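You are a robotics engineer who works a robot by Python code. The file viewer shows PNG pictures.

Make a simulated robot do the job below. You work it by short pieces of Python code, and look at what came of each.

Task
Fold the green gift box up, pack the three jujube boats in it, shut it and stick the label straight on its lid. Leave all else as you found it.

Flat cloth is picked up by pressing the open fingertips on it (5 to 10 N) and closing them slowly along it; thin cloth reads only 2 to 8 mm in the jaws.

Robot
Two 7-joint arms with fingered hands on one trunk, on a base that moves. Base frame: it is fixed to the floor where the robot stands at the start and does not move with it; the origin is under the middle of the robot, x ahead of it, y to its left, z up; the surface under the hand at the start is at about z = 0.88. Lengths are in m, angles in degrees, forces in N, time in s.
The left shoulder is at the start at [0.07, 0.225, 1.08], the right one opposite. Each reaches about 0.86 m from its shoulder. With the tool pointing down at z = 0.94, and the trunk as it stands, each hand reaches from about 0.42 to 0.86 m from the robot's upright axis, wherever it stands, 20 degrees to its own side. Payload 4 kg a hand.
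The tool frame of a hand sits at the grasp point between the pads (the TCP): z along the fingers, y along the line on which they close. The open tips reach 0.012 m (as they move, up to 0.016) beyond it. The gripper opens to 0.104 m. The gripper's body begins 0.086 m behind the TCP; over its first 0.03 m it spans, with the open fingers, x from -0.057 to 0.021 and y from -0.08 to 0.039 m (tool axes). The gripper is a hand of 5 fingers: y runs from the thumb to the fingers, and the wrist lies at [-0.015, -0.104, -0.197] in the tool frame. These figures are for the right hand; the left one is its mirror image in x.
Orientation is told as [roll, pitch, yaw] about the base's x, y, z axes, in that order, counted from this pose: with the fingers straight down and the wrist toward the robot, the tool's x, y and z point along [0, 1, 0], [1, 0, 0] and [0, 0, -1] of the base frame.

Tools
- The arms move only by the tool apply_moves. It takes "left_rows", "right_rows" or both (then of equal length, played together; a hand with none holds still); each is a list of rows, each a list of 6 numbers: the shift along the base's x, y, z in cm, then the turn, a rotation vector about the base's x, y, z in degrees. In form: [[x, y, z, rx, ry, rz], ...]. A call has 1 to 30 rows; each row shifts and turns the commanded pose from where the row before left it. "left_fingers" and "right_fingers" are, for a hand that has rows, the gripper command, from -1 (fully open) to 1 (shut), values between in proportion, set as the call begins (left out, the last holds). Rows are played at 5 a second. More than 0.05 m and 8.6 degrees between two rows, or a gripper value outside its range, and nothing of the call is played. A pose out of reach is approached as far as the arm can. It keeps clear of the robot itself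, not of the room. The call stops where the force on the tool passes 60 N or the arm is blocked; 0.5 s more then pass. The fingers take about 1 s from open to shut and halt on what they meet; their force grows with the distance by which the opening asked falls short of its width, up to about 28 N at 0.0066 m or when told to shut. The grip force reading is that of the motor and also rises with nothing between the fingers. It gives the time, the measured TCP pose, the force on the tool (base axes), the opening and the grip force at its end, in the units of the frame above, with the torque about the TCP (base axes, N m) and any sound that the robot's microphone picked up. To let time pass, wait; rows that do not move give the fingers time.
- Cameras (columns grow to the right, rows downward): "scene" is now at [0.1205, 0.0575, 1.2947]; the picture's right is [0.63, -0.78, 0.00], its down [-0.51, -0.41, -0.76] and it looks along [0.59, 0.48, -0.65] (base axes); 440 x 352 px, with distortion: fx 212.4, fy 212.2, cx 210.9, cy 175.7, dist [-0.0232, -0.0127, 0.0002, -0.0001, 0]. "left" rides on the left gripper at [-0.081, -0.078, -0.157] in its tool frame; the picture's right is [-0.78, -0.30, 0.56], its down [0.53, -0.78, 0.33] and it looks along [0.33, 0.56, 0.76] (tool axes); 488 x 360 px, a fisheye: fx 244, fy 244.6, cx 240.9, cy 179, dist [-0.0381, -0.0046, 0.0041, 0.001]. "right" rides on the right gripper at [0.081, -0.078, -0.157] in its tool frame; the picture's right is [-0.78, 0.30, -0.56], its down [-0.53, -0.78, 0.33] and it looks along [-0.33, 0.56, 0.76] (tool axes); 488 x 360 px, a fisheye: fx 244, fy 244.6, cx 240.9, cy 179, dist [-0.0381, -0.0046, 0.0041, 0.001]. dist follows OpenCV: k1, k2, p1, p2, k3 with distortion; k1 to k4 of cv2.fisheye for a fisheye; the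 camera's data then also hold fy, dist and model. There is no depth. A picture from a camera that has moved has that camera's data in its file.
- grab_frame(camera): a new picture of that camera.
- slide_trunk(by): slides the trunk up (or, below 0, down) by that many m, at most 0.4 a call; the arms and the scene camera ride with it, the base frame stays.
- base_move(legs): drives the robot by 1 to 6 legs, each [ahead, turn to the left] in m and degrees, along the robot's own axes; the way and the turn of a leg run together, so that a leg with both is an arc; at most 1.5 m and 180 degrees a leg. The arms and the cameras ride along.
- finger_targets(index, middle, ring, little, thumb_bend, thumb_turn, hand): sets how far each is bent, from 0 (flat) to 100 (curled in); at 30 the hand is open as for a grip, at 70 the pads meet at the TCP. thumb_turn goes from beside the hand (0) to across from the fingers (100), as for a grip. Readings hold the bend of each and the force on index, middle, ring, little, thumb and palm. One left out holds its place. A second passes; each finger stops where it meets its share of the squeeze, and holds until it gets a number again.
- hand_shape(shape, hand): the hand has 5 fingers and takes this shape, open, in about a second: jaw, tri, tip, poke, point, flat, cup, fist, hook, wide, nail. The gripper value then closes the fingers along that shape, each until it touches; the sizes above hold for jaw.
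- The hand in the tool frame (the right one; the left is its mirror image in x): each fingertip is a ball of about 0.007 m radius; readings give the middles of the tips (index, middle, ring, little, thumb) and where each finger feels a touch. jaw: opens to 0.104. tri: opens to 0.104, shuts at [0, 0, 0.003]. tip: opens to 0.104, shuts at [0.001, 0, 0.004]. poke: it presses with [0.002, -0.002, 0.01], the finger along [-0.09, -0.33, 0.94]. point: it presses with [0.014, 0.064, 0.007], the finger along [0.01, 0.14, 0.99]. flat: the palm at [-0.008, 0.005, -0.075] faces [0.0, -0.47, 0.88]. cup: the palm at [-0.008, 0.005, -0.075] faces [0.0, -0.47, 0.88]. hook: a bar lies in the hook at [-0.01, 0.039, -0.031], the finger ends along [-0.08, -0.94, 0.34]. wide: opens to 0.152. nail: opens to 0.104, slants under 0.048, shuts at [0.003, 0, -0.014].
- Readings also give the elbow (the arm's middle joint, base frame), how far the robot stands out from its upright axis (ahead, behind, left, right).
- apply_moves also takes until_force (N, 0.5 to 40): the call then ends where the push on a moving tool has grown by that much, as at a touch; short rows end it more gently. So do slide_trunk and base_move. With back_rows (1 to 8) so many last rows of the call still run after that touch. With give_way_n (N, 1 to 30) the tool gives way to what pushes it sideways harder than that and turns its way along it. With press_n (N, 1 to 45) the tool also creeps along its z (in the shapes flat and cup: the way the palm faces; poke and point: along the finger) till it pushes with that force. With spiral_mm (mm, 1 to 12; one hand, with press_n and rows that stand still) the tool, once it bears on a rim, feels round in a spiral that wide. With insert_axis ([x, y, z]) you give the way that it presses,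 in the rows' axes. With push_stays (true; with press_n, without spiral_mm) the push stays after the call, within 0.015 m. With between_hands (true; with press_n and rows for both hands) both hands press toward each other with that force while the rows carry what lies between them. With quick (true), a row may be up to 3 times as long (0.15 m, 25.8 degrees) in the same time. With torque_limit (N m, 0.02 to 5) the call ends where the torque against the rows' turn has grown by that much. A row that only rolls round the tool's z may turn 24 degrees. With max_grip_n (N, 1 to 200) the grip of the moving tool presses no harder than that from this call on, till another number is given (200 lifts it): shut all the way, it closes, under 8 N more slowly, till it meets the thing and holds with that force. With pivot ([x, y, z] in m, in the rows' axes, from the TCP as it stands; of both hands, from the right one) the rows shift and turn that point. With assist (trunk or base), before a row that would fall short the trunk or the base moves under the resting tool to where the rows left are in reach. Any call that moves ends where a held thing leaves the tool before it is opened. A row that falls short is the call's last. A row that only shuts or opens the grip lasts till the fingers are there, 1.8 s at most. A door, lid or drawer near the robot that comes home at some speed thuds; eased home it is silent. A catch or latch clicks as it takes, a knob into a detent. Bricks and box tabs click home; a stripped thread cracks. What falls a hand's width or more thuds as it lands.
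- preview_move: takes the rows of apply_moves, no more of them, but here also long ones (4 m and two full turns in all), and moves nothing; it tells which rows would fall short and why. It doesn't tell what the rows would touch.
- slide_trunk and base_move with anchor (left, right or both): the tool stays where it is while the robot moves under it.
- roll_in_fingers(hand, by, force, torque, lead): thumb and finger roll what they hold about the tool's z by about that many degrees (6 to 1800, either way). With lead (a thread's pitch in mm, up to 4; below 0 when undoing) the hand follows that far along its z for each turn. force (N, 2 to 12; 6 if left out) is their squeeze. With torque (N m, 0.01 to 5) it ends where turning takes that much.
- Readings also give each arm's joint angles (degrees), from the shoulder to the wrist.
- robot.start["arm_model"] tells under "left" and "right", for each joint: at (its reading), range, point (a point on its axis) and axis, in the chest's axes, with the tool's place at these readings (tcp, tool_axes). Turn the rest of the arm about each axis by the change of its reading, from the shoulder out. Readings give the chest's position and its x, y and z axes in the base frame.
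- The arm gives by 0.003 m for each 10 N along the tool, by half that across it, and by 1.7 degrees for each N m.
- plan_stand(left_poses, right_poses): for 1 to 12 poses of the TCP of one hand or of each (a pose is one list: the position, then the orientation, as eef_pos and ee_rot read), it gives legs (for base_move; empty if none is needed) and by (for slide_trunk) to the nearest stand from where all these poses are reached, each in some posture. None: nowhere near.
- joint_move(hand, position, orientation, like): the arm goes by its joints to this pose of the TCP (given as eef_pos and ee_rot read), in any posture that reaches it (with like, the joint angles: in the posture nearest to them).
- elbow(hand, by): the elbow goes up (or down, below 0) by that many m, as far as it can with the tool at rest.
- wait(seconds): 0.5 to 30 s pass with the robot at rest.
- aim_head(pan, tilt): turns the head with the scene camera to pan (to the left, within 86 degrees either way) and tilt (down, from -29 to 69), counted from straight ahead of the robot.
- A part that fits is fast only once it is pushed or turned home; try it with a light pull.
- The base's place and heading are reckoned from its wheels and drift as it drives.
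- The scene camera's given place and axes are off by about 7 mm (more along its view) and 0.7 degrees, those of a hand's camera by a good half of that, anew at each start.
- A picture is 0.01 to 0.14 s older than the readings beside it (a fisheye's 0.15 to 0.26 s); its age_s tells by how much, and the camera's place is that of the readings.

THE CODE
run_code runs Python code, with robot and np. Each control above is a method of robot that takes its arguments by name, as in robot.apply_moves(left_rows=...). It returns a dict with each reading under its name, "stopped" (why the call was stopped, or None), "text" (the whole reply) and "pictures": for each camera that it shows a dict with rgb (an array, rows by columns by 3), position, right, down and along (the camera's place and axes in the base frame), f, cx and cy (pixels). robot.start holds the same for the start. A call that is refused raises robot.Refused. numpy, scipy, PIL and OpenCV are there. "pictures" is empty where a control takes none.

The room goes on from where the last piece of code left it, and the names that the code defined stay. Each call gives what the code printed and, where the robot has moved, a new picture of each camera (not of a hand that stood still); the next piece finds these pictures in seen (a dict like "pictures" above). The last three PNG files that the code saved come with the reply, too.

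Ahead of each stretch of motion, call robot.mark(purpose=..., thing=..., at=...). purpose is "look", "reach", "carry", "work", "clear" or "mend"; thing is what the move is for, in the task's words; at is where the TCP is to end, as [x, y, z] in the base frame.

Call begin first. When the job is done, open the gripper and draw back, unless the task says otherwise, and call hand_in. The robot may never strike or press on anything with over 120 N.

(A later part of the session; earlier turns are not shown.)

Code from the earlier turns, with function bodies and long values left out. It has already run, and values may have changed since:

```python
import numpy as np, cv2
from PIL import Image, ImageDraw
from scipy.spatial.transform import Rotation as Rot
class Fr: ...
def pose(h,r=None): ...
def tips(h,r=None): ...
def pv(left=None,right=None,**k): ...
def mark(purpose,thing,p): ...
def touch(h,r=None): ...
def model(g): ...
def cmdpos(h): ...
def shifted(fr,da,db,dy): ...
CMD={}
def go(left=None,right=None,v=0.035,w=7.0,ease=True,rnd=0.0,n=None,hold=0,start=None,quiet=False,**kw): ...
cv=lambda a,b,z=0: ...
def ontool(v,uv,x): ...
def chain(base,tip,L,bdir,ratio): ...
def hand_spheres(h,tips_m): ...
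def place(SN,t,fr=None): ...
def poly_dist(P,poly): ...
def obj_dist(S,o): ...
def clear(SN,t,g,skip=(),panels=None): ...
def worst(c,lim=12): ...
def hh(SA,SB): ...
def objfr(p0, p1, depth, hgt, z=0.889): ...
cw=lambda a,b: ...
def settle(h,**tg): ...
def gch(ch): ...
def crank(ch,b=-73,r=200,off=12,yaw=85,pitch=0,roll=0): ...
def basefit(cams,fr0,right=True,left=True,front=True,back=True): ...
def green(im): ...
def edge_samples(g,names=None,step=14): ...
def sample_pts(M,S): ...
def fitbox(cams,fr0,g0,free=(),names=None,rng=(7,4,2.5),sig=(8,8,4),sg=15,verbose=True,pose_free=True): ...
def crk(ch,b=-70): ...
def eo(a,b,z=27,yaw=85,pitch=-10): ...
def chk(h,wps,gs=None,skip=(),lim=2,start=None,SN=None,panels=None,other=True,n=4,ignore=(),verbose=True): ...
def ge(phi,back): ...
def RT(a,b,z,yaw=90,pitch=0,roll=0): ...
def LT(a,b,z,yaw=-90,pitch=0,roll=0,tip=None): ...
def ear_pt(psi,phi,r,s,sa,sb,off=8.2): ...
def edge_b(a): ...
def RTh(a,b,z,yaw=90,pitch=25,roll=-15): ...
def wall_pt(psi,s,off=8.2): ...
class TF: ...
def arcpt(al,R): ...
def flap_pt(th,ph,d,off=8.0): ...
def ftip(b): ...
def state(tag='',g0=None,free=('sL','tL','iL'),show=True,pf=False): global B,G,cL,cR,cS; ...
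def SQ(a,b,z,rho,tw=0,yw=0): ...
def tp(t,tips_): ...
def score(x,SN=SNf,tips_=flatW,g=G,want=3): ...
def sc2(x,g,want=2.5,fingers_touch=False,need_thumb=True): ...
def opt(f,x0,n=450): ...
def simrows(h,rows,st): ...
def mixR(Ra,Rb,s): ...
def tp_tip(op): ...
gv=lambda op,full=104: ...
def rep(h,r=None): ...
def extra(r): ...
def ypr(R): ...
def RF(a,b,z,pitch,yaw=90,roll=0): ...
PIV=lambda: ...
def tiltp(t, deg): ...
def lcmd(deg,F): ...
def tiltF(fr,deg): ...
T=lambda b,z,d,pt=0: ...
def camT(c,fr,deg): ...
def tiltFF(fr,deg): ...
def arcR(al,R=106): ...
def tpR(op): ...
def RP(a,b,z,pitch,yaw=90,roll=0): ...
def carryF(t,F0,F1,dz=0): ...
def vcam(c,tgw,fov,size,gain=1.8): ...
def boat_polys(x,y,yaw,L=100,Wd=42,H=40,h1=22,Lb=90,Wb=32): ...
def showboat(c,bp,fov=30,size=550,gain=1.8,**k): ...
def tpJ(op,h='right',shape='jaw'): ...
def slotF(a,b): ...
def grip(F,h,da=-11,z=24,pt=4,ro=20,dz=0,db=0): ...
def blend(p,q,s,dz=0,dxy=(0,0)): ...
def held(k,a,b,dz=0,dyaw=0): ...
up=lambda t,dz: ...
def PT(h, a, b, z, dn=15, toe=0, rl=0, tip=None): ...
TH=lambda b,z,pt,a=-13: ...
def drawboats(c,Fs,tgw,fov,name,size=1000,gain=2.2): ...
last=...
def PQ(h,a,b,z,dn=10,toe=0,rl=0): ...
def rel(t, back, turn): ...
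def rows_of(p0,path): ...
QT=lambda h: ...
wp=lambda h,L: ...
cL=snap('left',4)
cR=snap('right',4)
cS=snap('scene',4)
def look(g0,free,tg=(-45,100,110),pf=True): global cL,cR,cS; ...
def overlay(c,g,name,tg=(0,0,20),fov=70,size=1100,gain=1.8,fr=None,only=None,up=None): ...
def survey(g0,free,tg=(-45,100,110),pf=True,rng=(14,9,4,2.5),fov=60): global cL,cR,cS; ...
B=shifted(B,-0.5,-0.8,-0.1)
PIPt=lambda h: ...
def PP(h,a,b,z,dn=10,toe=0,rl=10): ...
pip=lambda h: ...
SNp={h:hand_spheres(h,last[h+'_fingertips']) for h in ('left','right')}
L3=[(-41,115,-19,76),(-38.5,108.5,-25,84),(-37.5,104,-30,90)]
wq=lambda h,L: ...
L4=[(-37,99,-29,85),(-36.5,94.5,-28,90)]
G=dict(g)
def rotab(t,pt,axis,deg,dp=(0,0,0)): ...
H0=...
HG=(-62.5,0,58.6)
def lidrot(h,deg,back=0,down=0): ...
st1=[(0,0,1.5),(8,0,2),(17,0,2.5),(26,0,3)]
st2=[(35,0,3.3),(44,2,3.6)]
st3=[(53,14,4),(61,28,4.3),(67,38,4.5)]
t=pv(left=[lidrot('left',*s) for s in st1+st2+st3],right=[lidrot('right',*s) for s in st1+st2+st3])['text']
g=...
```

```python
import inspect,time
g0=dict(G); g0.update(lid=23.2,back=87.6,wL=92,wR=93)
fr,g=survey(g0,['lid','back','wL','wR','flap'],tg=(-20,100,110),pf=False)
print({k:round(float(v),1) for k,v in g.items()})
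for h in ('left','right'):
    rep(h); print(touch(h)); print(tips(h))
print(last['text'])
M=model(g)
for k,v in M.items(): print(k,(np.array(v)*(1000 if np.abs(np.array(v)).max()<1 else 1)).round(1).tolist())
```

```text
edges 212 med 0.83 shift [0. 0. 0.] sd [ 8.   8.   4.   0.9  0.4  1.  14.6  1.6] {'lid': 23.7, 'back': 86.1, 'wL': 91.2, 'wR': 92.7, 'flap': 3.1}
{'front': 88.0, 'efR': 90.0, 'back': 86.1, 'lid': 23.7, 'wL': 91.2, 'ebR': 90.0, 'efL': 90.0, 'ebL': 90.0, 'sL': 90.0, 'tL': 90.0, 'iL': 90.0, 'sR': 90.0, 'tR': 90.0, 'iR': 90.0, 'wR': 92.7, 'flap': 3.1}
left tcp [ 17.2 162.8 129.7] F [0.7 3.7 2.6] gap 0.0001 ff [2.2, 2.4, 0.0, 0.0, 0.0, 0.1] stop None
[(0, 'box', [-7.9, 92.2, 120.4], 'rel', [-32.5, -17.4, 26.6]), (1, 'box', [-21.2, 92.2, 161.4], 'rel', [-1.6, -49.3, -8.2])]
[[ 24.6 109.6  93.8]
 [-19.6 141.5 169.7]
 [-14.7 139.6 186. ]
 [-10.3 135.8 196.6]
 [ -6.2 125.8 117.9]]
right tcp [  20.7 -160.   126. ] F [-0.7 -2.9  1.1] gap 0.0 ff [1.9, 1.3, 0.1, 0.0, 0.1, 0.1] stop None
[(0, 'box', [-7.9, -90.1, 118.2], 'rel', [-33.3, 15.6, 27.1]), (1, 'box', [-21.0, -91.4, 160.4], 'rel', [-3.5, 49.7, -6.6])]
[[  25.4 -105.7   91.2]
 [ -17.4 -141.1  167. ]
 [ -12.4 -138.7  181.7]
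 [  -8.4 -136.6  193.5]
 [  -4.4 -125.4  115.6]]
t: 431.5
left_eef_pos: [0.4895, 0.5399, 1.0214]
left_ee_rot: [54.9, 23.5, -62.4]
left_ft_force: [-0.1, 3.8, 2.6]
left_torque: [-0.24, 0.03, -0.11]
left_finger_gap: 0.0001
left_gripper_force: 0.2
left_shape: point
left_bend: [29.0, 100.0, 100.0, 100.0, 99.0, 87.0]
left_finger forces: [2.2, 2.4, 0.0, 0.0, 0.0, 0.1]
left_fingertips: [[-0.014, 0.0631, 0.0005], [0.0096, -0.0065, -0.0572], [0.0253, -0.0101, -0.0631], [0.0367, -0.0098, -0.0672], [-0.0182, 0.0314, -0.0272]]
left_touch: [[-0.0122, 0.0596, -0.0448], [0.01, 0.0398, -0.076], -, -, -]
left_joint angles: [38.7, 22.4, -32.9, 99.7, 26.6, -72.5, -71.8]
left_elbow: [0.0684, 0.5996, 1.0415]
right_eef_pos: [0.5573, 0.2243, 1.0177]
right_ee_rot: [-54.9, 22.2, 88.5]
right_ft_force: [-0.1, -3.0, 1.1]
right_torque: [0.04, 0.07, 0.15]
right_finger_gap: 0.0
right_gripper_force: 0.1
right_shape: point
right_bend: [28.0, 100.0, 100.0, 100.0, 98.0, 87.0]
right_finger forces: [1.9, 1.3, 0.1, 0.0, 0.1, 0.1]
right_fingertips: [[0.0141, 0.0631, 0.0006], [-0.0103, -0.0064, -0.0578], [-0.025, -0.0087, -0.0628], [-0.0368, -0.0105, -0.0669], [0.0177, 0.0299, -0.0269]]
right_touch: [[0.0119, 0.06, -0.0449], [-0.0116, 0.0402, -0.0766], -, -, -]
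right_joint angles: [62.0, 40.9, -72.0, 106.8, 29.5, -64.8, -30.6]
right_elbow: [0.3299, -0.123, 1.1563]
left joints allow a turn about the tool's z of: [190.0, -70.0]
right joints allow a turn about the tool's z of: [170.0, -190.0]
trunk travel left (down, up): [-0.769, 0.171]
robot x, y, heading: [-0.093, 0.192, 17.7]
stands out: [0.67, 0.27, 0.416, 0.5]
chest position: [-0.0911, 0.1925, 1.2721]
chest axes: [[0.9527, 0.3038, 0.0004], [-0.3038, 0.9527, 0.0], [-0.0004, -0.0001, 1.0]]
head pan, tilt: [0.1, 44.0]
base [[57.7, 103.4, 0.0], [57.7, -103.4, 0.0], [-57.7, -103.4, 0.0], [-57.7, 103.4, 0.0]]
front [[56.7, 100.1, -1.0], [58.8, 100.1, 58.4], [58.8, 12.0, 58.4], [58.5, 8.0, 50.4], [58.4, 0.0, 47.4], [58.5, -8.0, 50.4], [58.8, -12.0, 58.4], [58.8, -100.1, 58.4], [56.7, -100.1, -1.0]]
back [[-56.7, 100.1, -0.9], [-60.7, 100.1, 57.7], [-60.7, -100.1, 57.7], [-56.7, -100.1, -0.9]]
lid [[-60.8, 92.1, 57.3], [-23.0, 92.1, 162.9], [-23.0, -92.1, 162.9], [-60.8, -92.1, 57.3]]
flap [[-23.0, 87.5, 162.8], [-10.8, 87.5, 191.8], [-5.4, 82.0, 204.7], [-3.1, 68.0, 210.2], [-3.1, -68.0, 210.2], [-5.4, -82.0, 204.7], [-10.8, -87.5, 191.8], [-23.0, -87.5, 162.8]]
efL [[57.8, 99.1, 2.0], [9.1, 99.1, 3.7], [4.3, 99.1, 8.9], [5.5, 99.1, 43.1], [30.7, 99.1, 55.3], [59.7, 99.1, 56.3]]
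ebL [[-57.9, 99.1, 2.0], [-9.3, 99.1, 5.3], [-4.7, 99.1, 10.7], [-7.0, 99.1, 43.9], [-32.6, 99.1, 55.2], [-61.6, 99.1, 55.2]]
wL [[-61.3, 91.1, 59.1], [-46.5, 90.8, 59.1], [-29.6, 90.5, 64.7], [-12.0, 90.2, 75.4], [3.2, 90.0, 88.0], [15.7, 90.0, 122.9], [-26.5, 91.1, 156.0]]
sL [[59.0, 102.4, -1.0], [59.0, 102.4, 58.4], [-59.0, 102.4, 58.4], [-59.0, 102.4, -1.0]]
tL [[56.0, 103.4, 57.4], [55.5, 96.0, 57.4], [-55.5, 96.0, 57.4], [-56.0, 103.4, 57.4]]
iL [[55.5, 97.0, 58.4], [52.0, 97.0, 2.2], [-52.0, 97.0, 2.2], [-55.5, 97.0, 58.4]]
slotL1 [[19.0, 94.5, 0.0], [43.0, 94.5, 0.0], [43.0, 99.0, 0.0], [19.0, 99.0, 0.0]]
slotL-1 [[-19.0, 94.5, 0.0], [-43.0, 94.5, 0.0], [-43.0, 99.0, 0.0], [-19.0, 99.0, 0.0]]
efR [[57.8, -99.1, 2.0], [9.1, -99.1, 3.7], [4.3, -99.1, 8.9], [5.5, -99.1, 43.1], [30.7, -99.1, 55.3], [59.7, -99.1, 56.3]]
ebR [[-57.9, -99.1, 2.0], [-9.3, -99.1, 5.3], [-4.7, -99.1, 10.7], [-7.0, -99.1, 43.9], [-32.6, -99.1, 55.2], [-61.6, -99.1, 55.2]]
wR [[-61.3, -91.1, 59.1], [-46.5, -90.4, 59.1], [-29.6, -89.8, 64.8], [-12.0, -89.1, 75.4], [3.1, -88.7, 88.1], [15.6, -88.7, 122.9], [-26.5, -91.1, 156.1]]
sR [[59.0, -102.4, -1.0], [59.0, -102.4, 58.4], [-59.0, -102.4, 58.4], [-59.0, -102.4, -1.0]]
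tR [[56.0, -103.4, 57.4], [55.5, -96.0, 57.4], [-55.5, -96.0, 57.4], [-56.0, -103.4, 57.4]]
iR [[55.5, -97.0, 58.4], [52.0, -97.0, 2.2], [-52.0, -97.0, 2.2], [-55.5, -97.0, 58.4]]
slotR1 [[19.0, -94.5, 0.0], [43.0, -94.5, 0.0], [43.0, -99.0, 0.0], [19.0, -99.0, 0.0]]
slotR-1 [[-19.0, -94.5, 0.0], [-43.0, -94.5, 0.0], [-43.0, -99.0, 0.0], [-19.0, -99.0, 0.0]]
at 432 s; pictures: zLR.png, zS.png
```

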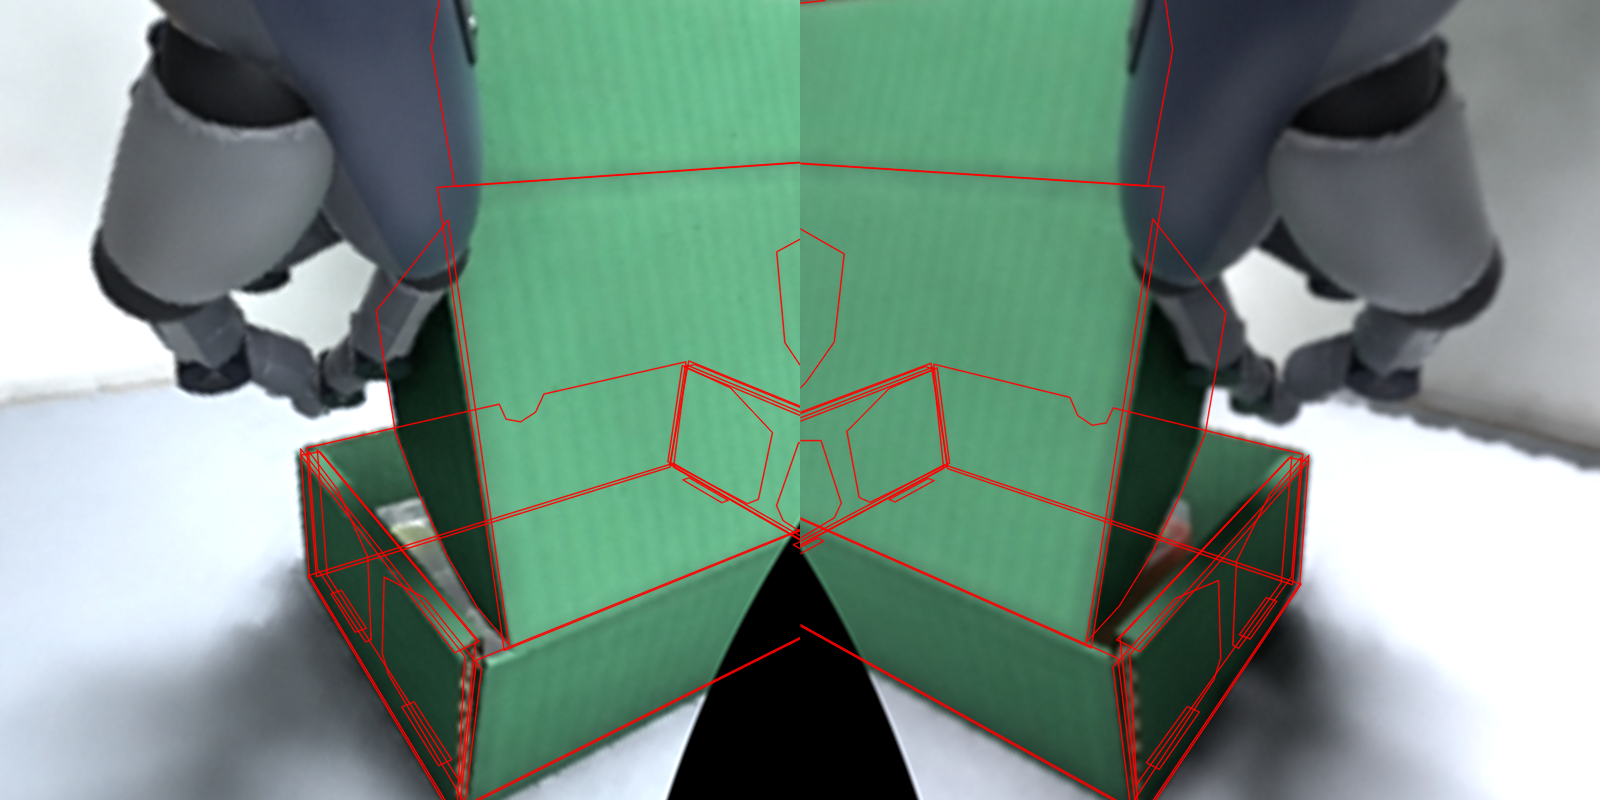

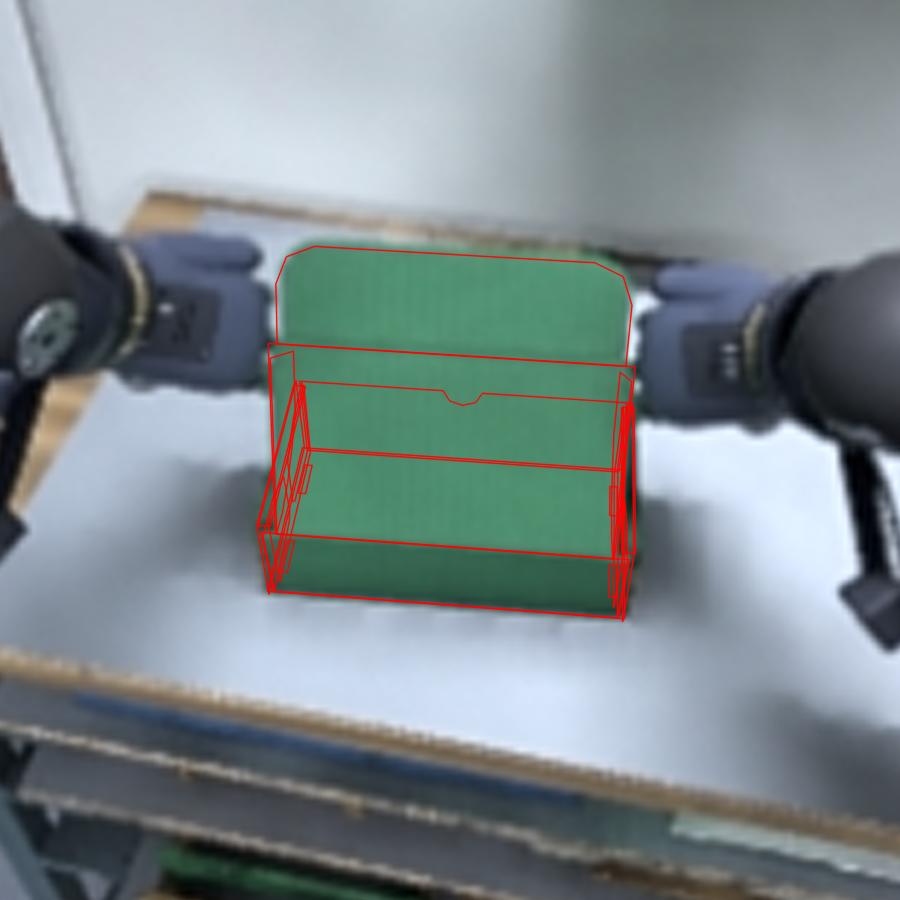

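```python
G=dict(g)
def lr2(h,deg,back,down,sq):
    t=lidrot(h,deg,back,down); s=1 if h=='left' else -1
    return (t[0]-B.R@np.array([0,s*sq/1000,0]),t[1])
def tipsat(h,t):
    return np.array([B.l(t[0]+t[1]@np.array(p))*1000 for p in last[h+'_fingertips']])
st2=[(36,5,3.5,0.5),(45,17,4,1.0)]
st3=[(53,34,4.3,1.2),(60,48,4.6,1.2),(66,59,5,1.2)]
for s in [(26,0,3,0)]+st2+st3:
    gg=dict(G); gg['lid']=G['lid']+s[0]-26
    out=[]
    for h in ('left','right'):
        t=lr2(h,*s); T=tipsat(h,t); tc=np.array(last[h+'_touch'][0]); km=np.array(last[h+'_touch'][1])
        pip=B.l(t[0]+t[1]@tc)*1000; kn=B.l(t[0]+t[1]@km)*1000
        lam=np.radians(gg['lid']+gg['back']-90); u=np.array([np.sin(lam),np.cos(lam)]); nn=np.array([np.cos(lam),-np.sin(lam)])
        hg=np.array([-60.8,57.3]); f=lambda p:(round((p[[0,2]]-hg)@u),round((p[[0,2]]-hg)@nn))
        print(s,h,'lam',round(np.degrees(lam)),'tip',T[0].round(),'thumb',T[4].round(),'pip(u,n)',f(pip),'kn',f(kn),worst(clear(hand_spheres(h,last[h+'_fingertips']),t,gg),10))
L=[lr2('left',*s) for s in st2+st3]; R_=[lr2('right',*s) for s in st2+st3]
print(pv(left=L,right=R_,v=0.03,w=6,start=dict(CMD))['text'][:900])
```

```text
(26, 0, 3, 0) left lam 20 tip [ 24. 109.  93.] thumb [ -7. 125. 117.] pip(u,n) (76, 29) kn (111, 2) {'flap': (-10.3, 'palm'), 'lid': (-9.4, 'palm'), 'wL': (-6.1, 'palm')}
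(26, 0, 3, 0) right lam 20 tip [  26. -106.   91.] thumb [  -4. -126.  116.] pip(u,n) (75, 30) kn (111, 4) {'lid': (-9.8, 'palm'), 'flap': (-8.0, 'palm'), 'wR': (-7.0, 'palm')}
(36, 5, 3.5, 0.5) left lam 30 tip [ 35. 108.  80.] thumb [  6. 124. 107.] pip(u,n) (78, 31) kn (110, 2) {'flap': (-9.6, 'palm'), 'lid': (-9.0, 'palm'), 'wL': (-6.9, 'palm')}
(36, 5, 3.5, 0.5) right lam 30 tip [  36. -106.   78.] thumb [   9. -126.  105.] pip(u,n) (77, 33) kn (110, 3) {'lid': (-9.8, 'palm'), 'flap': (-8.3, 'palm'), 'wR': (-7.9, 'palm')}
(45, 17, 4, 1.0) left lam 39 tip [ 52. 108.  73.] thumb [ 22. 124.  98.] pip(u,n) (84, 36) kn (109, 1) {'lid': (-8.3, 'palm'), 'wL': (-7.8, 'palm'), 'flap': (-6.2, 'palm'), 'sL': (7.8, 'index3'), 'tL': (8.5, 'index3')}
(45, 17, 4, 1.0) right lam 39 tip [  53. -105.   71.] thumb [  25. -125.   96.] pip(u,n) (84, 38) kn (110, 2) {'lid': (-9.7, 'palm'), 'wR': (-8.9, 'palm'), 'flap': (-5.8, 'palm'), 'sR': (5.0, 'index3'), 'tR': (5.8, 'index3'), 'front': (6.9, 'index3'), 'iR': (7.3, 'index3'), 'efR': (8.3, 'index3')}
(53, 34, 4.3, 1.2) left lam 47 tip [ 72. 108.  70.] thumb [ 38. 123.  91.] pip(u,n) (95, 41) kn (109, 0) {'wL': (-8.4, 'palm'), 'lid': (-8.1, 'palm'), 'flap': (-4.7, 'palm'), 'sL': (8.8, 'index3'), 'front': (9.2, 'index3')}
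(53, 34, 4.3, 1.2) right lam 47 tip [  74. -105.   68.] thumb [  42. -125.   89.] pip(u,n) (95, 43) kn (110, 1) {'wR': (-9.6, 'palm'), 'lid': (-9.4, 'palm'), 'flap': (-4.1, 'palm'), 'sR': (7.9, 'index3'), 'front': (8.1, 'index2'), 'iR': (8.9, 'index2'), 'efR': (9.7, 'index3'), 'tR': (9.7, 'index2')}
(60, 48, 4.6, 1.2) left lam 54 tip [ 86. 108.  68.] thumb [ 51. 123.  84.] pip(u,n) (105, 42) kn (108, -1) {'wL': (-8.7, 'palm'), 'lid': (-7.7, 'palm'), 'flap': (-3.4, 'palm'), 'front': (9.7, 'index2')}
(60, 48, 4.6, 1.2) right lam 54 tip [  89. -105.   66.] thumb [  54. -125.   83.] pip(u,n) (105, 44) kn (109, 0) {'wR': (-9.9, 'palm'), 'lid': (-9.5, 'palm'), 'flap': (-3.2, 'palm'), 'front': (9.1, 'index2'), 'sR': (9.6, 'index2')}
(66, 59, 5, 1.2) left lam 60 tip [ 96. 108.  64.] thumb [ 59. 123.  77.] pip(u,n) (112, 41) kn (107, -2) {'wL': (-8.9, 'palm'), 'lid': (-7.9, 'palm'), 'flap': (-2.3, 'palm'), 'front': (7.1, 'index2'), 'sL': (8.4, 'index2'), 'iL': (8.5, 'index1'), 'efL': (9.2, 'index2'), 'tL': (9.3, 'index1')}
(66, 59, 5, 1.2) right lam 60 tip [  99. -105.   62.] thumb [  63. -125.   76.] pip(u,n) (113, 43) kn (109, -1) {'wR': (-10.0, 'palm'), 'lid': (-9.6, 'palm'), 'flap': (-2.3, 'palm'), 'front': (6.5, 'index2'), 'iR': (7.5, 'index1'), 'sR': (7.8, 'index2'), 'tR': (8.3, 'index1'), 'efR': (8.4, 'index2')}
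every row is in reach
left fingertips at the last pose, as now bent (base frame): [[0.578, 0.501, 0.956], [0.506, 0.519, 1.013], [0.506, 0.517, 1.03], [0.508, 0.513, 1.042], [0.539, 0.51, 0.969]]
right fingertips at the last pose, as now bent (base frame): [[0.623, 0.294, 0.954], [0.566, 0.246, 1.013], [0.567, 0.249, 1.028], [0.566, 0.252, 1.041], [0.592, 0.267, 0.968]]
every row is in reach
left fingertips at the last pose, as now bent (base frame): [[0.578, 0.501, 0.956], [0.506, 0.519, 1.013], [0.506, 0.517, 1.03], [0.508, 0.513, 1.042], [0.539, 0.51, 0.969]]
right fingertips at the last pose, as now bent (base frame): [[0.623, 0.294, 0.954], [0.566, 0.246, 1.013], [0.567, 0.249, 1.028], [0.566, 0.252, 1.041], [0.592, 0.267, 0.968]]
at 432 s; pictures: scene
```

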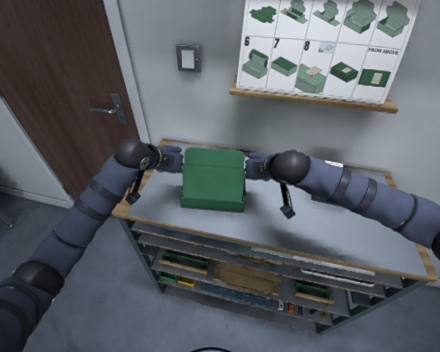

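```python
for s in [(26,0,3,0)]+st2+st3:
    for h in ('left','right'):
        t=lr2(h,*s); cx=0.081 if h=='right' else -0.081
        print(s,h,'cam',(B.l(t[0]+t[1]@np.array([cx,-0.078,-0.157]))*1000).round(), 'wrist',(B.l(t[0]+t[1]@np.array([-0.015*np.sign(cx),-0.104,-0.197]))*1000).round())
c=clear(hand_spheres('right',last['right_fingertips']),lr2('right',*st3[-1]),G); print({k:v for k,v in c.items() if v[0]<60})
L=[lr2('left',*s) for s in st2]; R_=[lr2('right',*s) for s in st2]
mark('work','lid of the green gift box',R_[-1])
r=go(left=L,right=R_,v=0.02,w=4,start='cmd',quiet=True)
for h in ('left','right'): rep(h); print(touch(h))
g0=dict(G); g0['lid']=G['lid']+19
fr,g=survey(g0,['lid','back','wL','wR','flap'],tg=(0,100,90),pf=True)
```

```text
(26, 0, 3, 0) left cam [-168.  171.  183.] wrist [-142.  161.  287.]
(26, 0, 3, 0) right cam [-163. -183.  179.] wrist [-137. -173.  283.]
(36, 5, 3.5, 0.5) left cam [-149.  171.  187.] wrist [-114.  160.  288.]
(36, 5, 3.5, 0.5) right cam [-144. -182.  182.] wrist [-109. -173.  283.]
(45, 17, 4, 1.0) left cam [-138.  170.  170.] wrist [-108.  160.  272.]
(45, 17, 4, 1.0) right cam [-132. -182.  165.] wrist [-103. -172.  268.]
(53, 34, 4.3, 1.2) left cam [-130.  170.  137.] wrist [-116.  160.  242.]
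(53, 34, 4.3, 1.2) right cam [-124. -182.  133.] wrist [-111. -172.  239.]
(60, 48, 4.6, 1.2) left cam [-122.  170.  109.] wrist [-121.  160.  215.]
(60, 48, 4.6, 1.2) right cam [-116. -182.  106.] wrist [-116. -172.  213.]
(66, 59, 5, 1.2) left cam [-115.  170.   86.] wrist [-124.  160.  193.]
(66, 59, 5, 1.2) right cam [-108. -182.   84.] wrist [-118. -172.  191.]
{'front': (6.5, 'index2'), 'lid': (18.7, 'palm'), 'flap': (21.4, 'palm'), 'efR': (8.4, 'index2'), 'ebR': (42.3, 'palm'), 'wR': (-1.8, 'palm'), 'sR': (7.8, 'index2'), 'tR': (8.3, 'index1'), 'iR': (7.5, 'index1'), 'table': (57.8, 'cam'), 'red': (52.4, 'index1')}
left tcp [ 45.  161.2 111.4] F [ 0.2  3.9 -0.3] gap 0.0001 ff [1.8, 1.3, 0.0, 0.0, 0.0, 0.0] stop None
[(0, 'box', [19.8, 91.9, 102.8], 'rel', [-31.0, -16.3, 27.9]), (1, 'box', [9.7, 92.5, 143.1], 'rel', [0.0, -47.0, -10.3])]
right tcp [  50.4 -160.4  106.5] F [-1.1 -3.   2.5] gap 0.0 ff [1.9, 2.3, 0.1, 0.0, 0.0, 0.0] stop None
[(0, 'box', [21.5, -91.5, 99.6], 'rel', [-32.1, 14.9, 28.4]), (1, 'box', [11.6, -92.8, 140.9], 'rel', [-3.1, 49.2, -7.5])]
edges 175 med 0.78 shift [4.8 0.4 0.7] sd [ 0.3  0.2  0.1  1.3  0.6 14.7  3.9  2.2] {'lid': 31.4, 'back': 93.6, 'wL': 92.4, 'wR': 70.3, 'flap': 7.4}
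at 433 s; pictures: scene, right, left, zLR.png, zS.png
```

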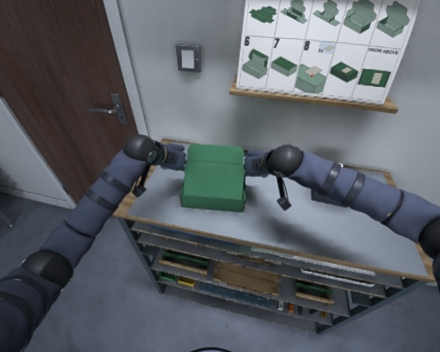

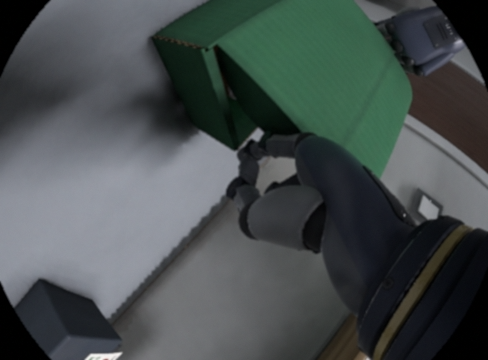

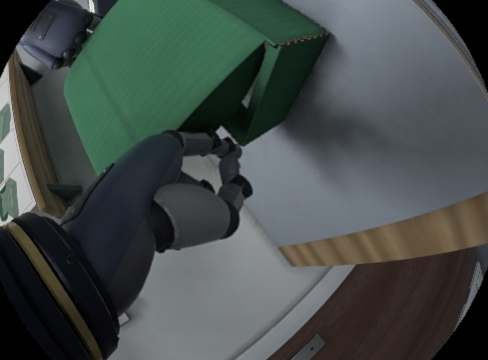

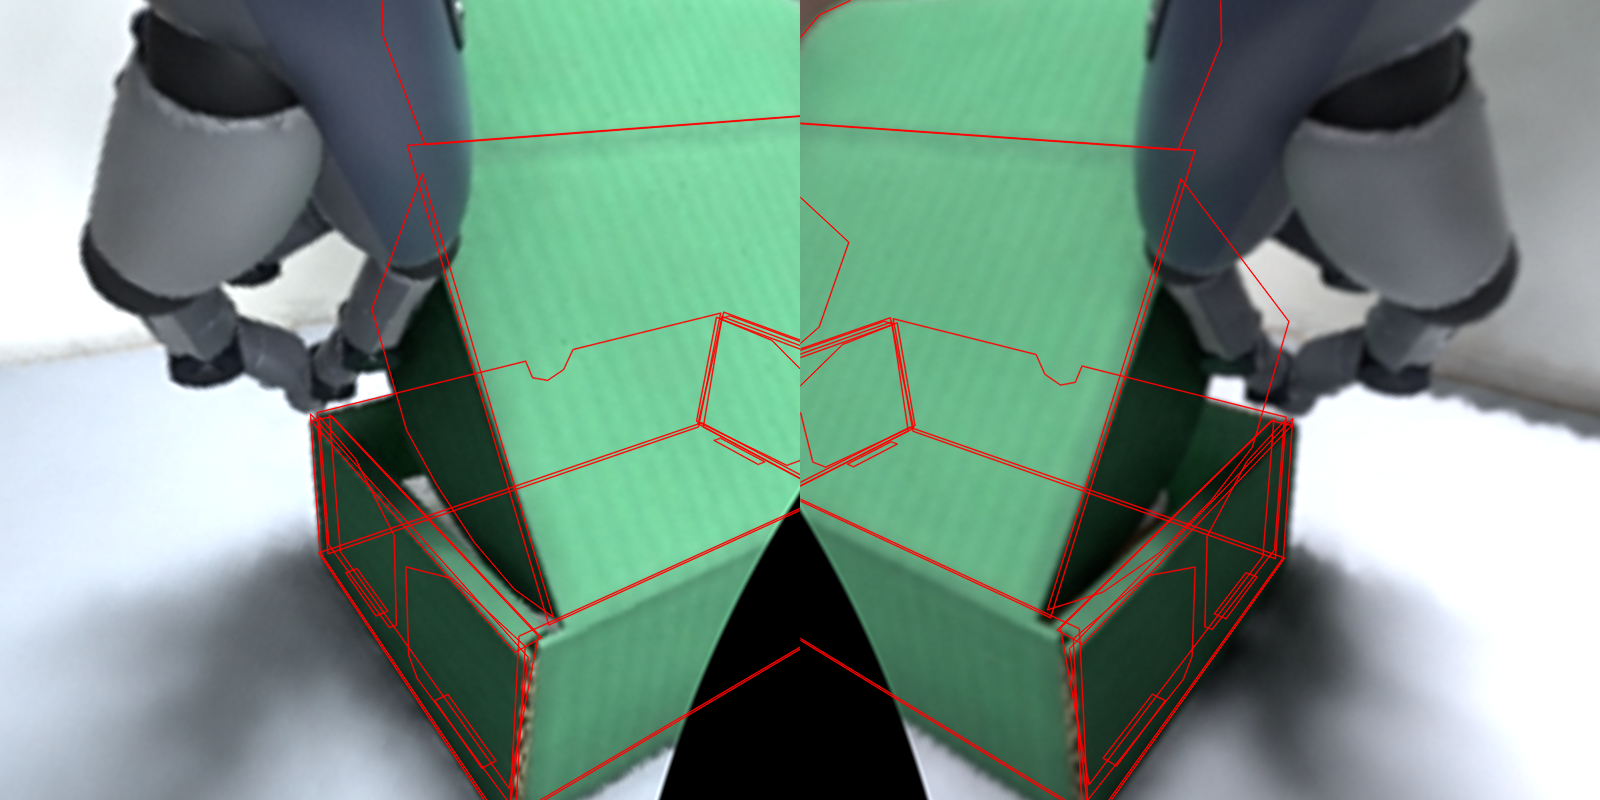

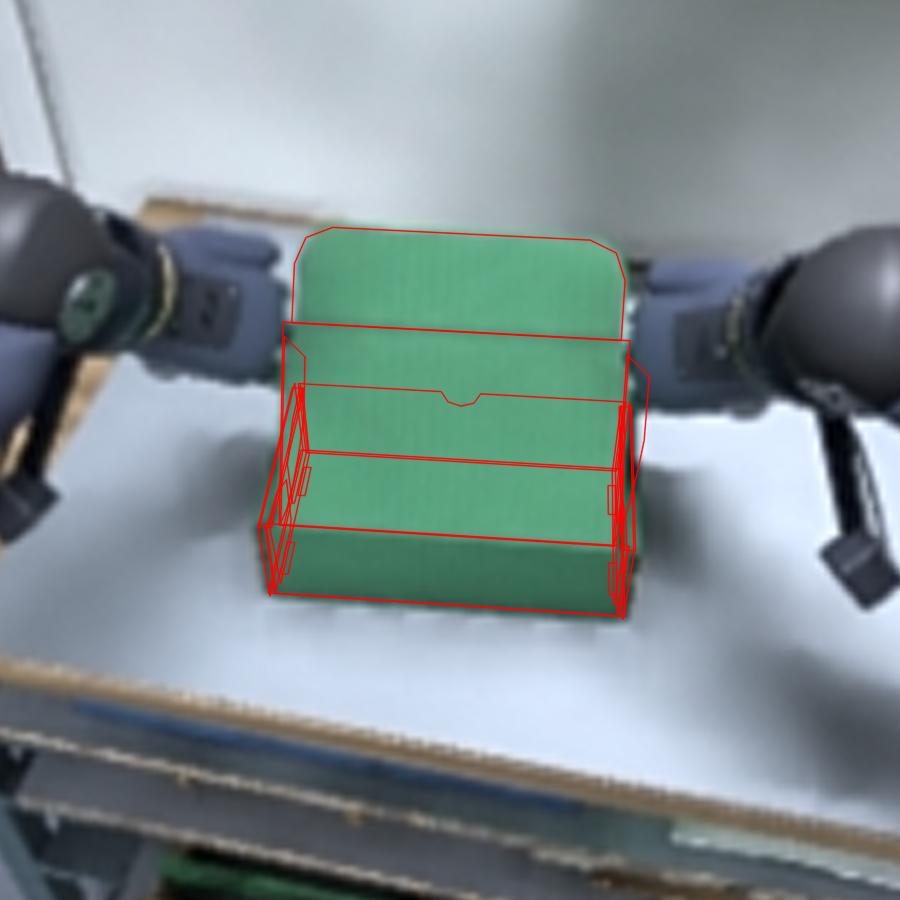

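```python
g0=dict(G); g0.update(lid=36,back=90,wL=92,wR=92)
for k in range(2):
    fr,g=fitbox([cR,cS,cL],B,g0,free=['lid','back','flap'] if k==0 else ['lid','back','flap','wL','wR'],rng=(9,4,2.5),pose_free=True); g0=g
print(B.l(fr.w(np.zeros(3)))*1000)
a=overlay(cL,g,None,tg=(-20,95,60),fov=35,fr=fr,size=800); b=overlay(cR,g,None,tg=(-20,-95,60),fov=35,fr=fr,size=800)
a0=vcam(cL,fr.w(np.array([-20,95,60])/1000),35,800,2.5)[0]; b0=vcam(cR,fr.w(np.array([-20,-95,60])/1000),35,800,2.5)[0]
Image.fromarray(np.vstack([np.hstack([a,b]),np.hstack([a0,b0])])).save('zLR.png')
M=model(g); print((np.array(M['wL'])*(1000 if np.abs(np.array(M['wL'])).max()<1 else 1)).round(1))
```

```text
edges 175 med 0.69 shift [ 2.5  0.6 -0.2] sd [0.2 0.2 0.1 1.1 0.5 2.1] {'lid': 33.2, 'back': 93.0, 'flap': 4.8}
edges 179 med 0.65 shift [2.2 0.2 1.5] sd [ 0.2  0.2  0.1  1.3  0.6  2.4 14.6 15.6] {'lid': 30.4, 'back': 95.4, 'flap': 5.0, 'wL': 91.6, 'wR': 95.0}
[2.17581169 0.15067573 0.        ]
[[-51.3  91.1  58.8]
 [-37.1  90.7  54.7]
 [-19.3  90.3  55.4]
 [  0.6  90.   60.8]
 [ 18.6  89.7  68.7]
 [ 40.3  89.7  98.8]
 [  9.   91.1 142.3]]
at 433 s; pictures: zLR.png
```

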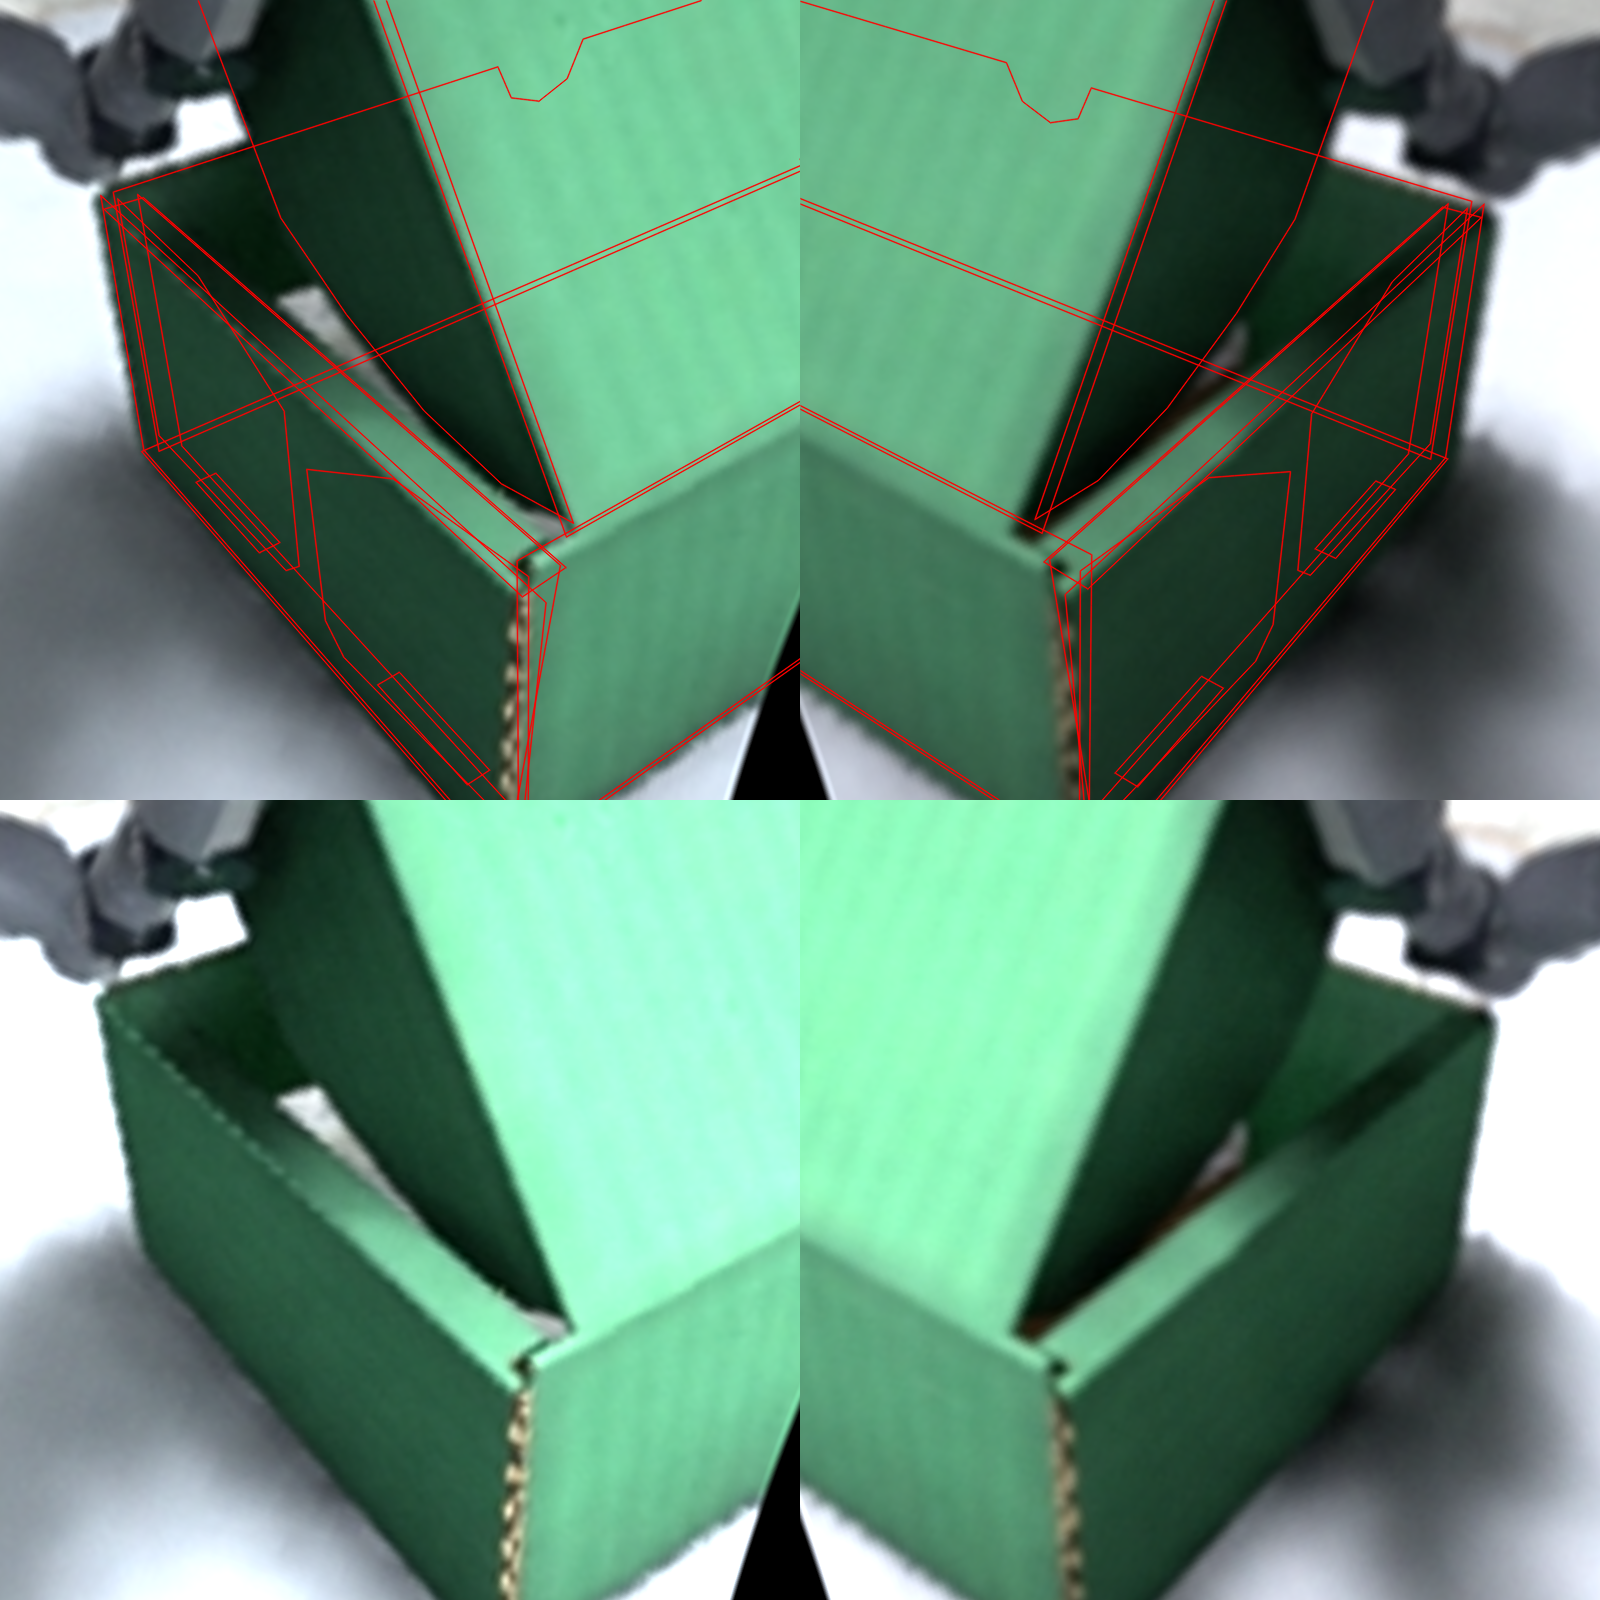

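```python
st3=[(53,31,4.0,2.0),(61,47,4.0,2.3),(68,60,4.0,2.3)]
gg=[dict(G,lid=G['lid']+s[0]-26) for s in st3]
L=[lr2('left',*s) for s in st3]; R_=[lr2('right',*s) for s in st3]
ok=chk('left',L,gg[-1],ignore=('lid','flap','wL','wR'),lim=2) and chk('right',R_,gg[-1],ignore=('lid','flap','wL','wR'),lim=2)
if ok:
    mark('work','lid of the green gift box',R_[-1])
    r=go(left=L,right=R_,v=0.02,w=4,start='cmd',quiet=True)
    for h in ('left','right'): rep(h); print(touch(h))
    g0=dict(G); g0.update(lid=58,back=90)
    fr,g=survey(g0,['lid','back','flap'],tg=(0,100,80),pf=True)
```

```text
clear {'front': (4.7, 'index1', 2), 'sL': (5.6, 'index3', 0), 'iL': (6.1, 'index1', 2), 'tL': (6.8, 'index1', 2), 'efL': (7.0, 'index2', 2)}
clear {'sR': (3.4, 'index3', 0), 'front': (3.7, 'index1', 2), 'tR': (5.3, 'index3', 0), 'iR': (5.3, 'index1', 2), 'efR': (6.3, 'index3', 0)}
left tcp [ 80.  160.1  92.7] F [-0.9  3.6  1.6] gap 0.0961 ff [2.5, 2.6, 0.0, 0.1, 0.1, 0.0] stop None
[(0, 'box', [44.3, 90.6, 84.5], 'rel', [-52.7, -17.2, 22.3]), (1, 'box', [33.7, 92.5, 107.4], 'rel', [1.4, -46.1, -12.6])]
right tcp [  84.4 -158.2   91.7] F [-0.3 -3.8 -0.8] gap 0.0959 ff [1.8, 2.0, 0.0, 0.0, 0.1, 0.1] stop None
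[(0, 'box', [48.1, -89.1, 82.5], 'rel', [-51.2, 15.5, 21.6]), (1, 'box', [35.0, -92.0, 106.9], 'rel', [-1.4, 47.8, -11.8])]
edges 142 med 0.76 shift [7.5 0.5 0.9] sd [0.4 0.2 0.2 2.4 2.  0.8] {'lid': 45.2, 'back': 97.6, 'flap': 23.3}
at 435 s; pictures: scene, right, left, zLR.png, zS.png
```

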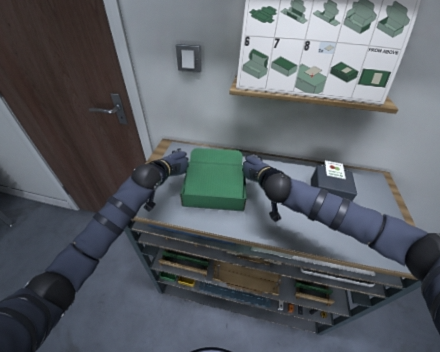

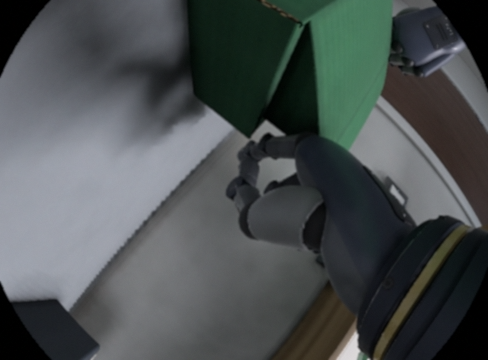

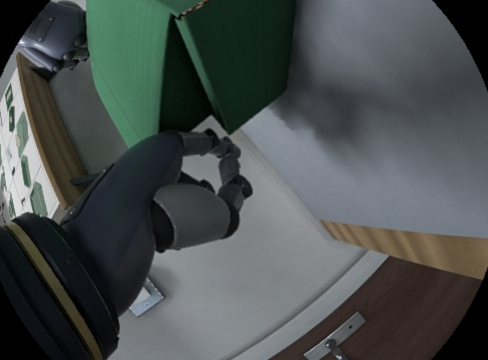

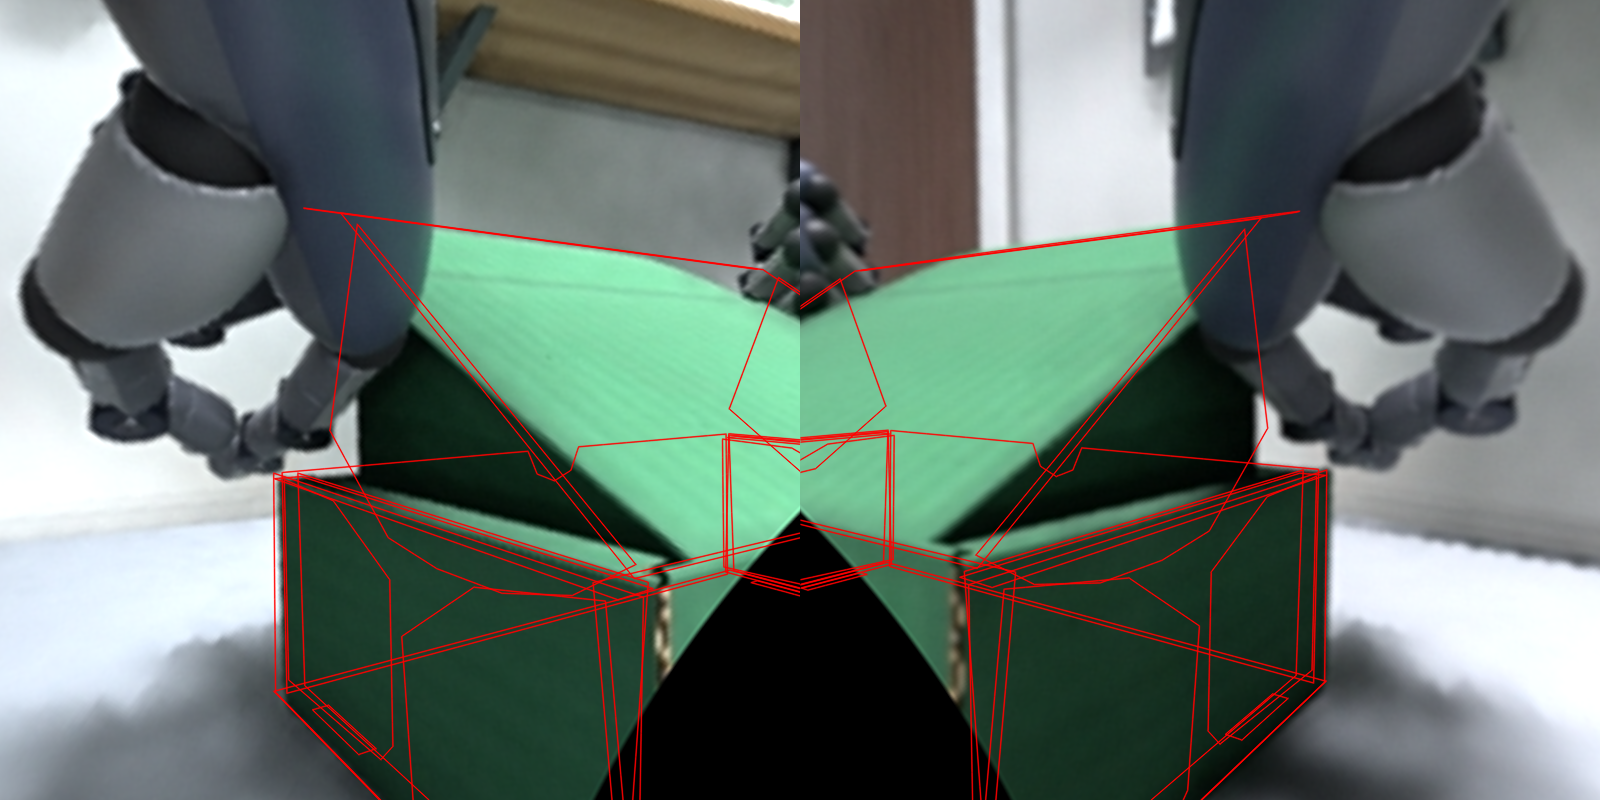

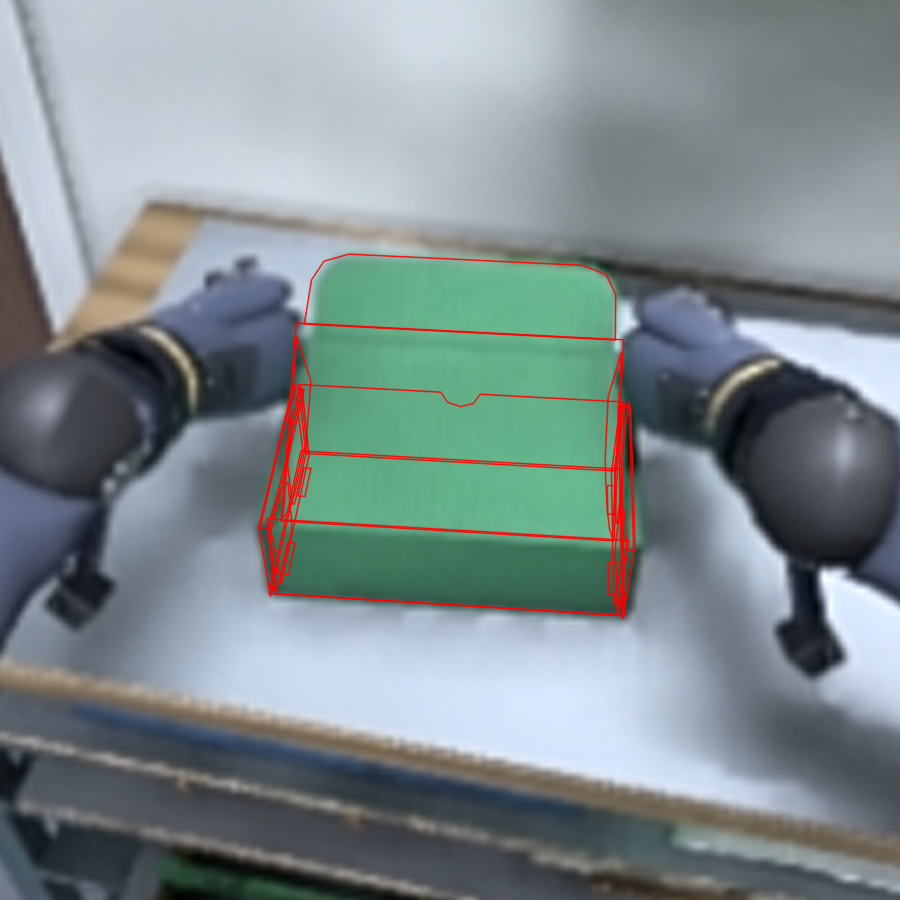

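```python
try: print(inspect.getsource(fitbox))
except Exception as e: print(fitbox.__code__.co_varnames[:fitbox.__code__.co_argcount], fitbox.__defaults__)
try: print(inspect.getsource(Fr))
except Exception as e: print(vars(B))
g0=dict(G); g0.update(lid=66,back=90,flap=3,wL=91,wR=91)
B1=Fr(*B.w(np.array([0.004,0,0]))[:2],np.degrees(np.arctan2(B.R[1,0],B.R[0,0])),B.w(np.zeros(3))[2])
fr,g=fitbox([cR,cS,cL],B1,g0,free=['lid','back','flap'],rng=(6,4,2.5),pose_free=True)
print(B.l(fr.w(np.zeros(3)))*1000)
a=overlay(cL,g,None,tg=(-10,95,50),fov=62,fr=fr,size=800); b=overlay(cR,g,None,tg=(-10,-95,50),fov=62,fr=fr,size=800)
a0=vcam(cL,fr.w(np.array([-10,95,50])/1000),62,800,2.5)[0]; b0=vcam(cR,fr.w(np.array([-10,-95,50])/1000),62,800,2.5)[0]
Image.fromarray(np.vstack([np.hstack([a,b]),np.hstack([a0,b0])])).save('zLR.png')
overlay(cS,g,'zS.png',tg=(0,0,60),fov=35,gain=1.4,size=900,fr=fr);
```

```text
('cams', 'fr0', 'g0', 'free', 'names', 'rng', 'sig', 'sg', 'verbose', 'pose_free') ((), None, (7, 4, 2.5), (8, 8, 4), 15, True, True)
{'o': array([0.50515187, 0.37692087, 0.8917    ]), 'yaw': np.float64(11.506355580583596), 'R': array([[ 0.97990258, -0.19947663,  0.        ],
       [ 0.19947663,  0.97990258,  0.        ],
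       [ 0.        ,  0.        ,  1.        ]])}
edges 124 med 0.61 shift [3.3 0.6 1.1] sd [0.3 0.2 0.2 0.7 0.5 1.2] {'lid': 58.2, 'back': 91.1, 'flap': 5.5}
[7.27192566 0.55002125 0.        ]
at 435 s; pictures: zLR.png, zS.png
```

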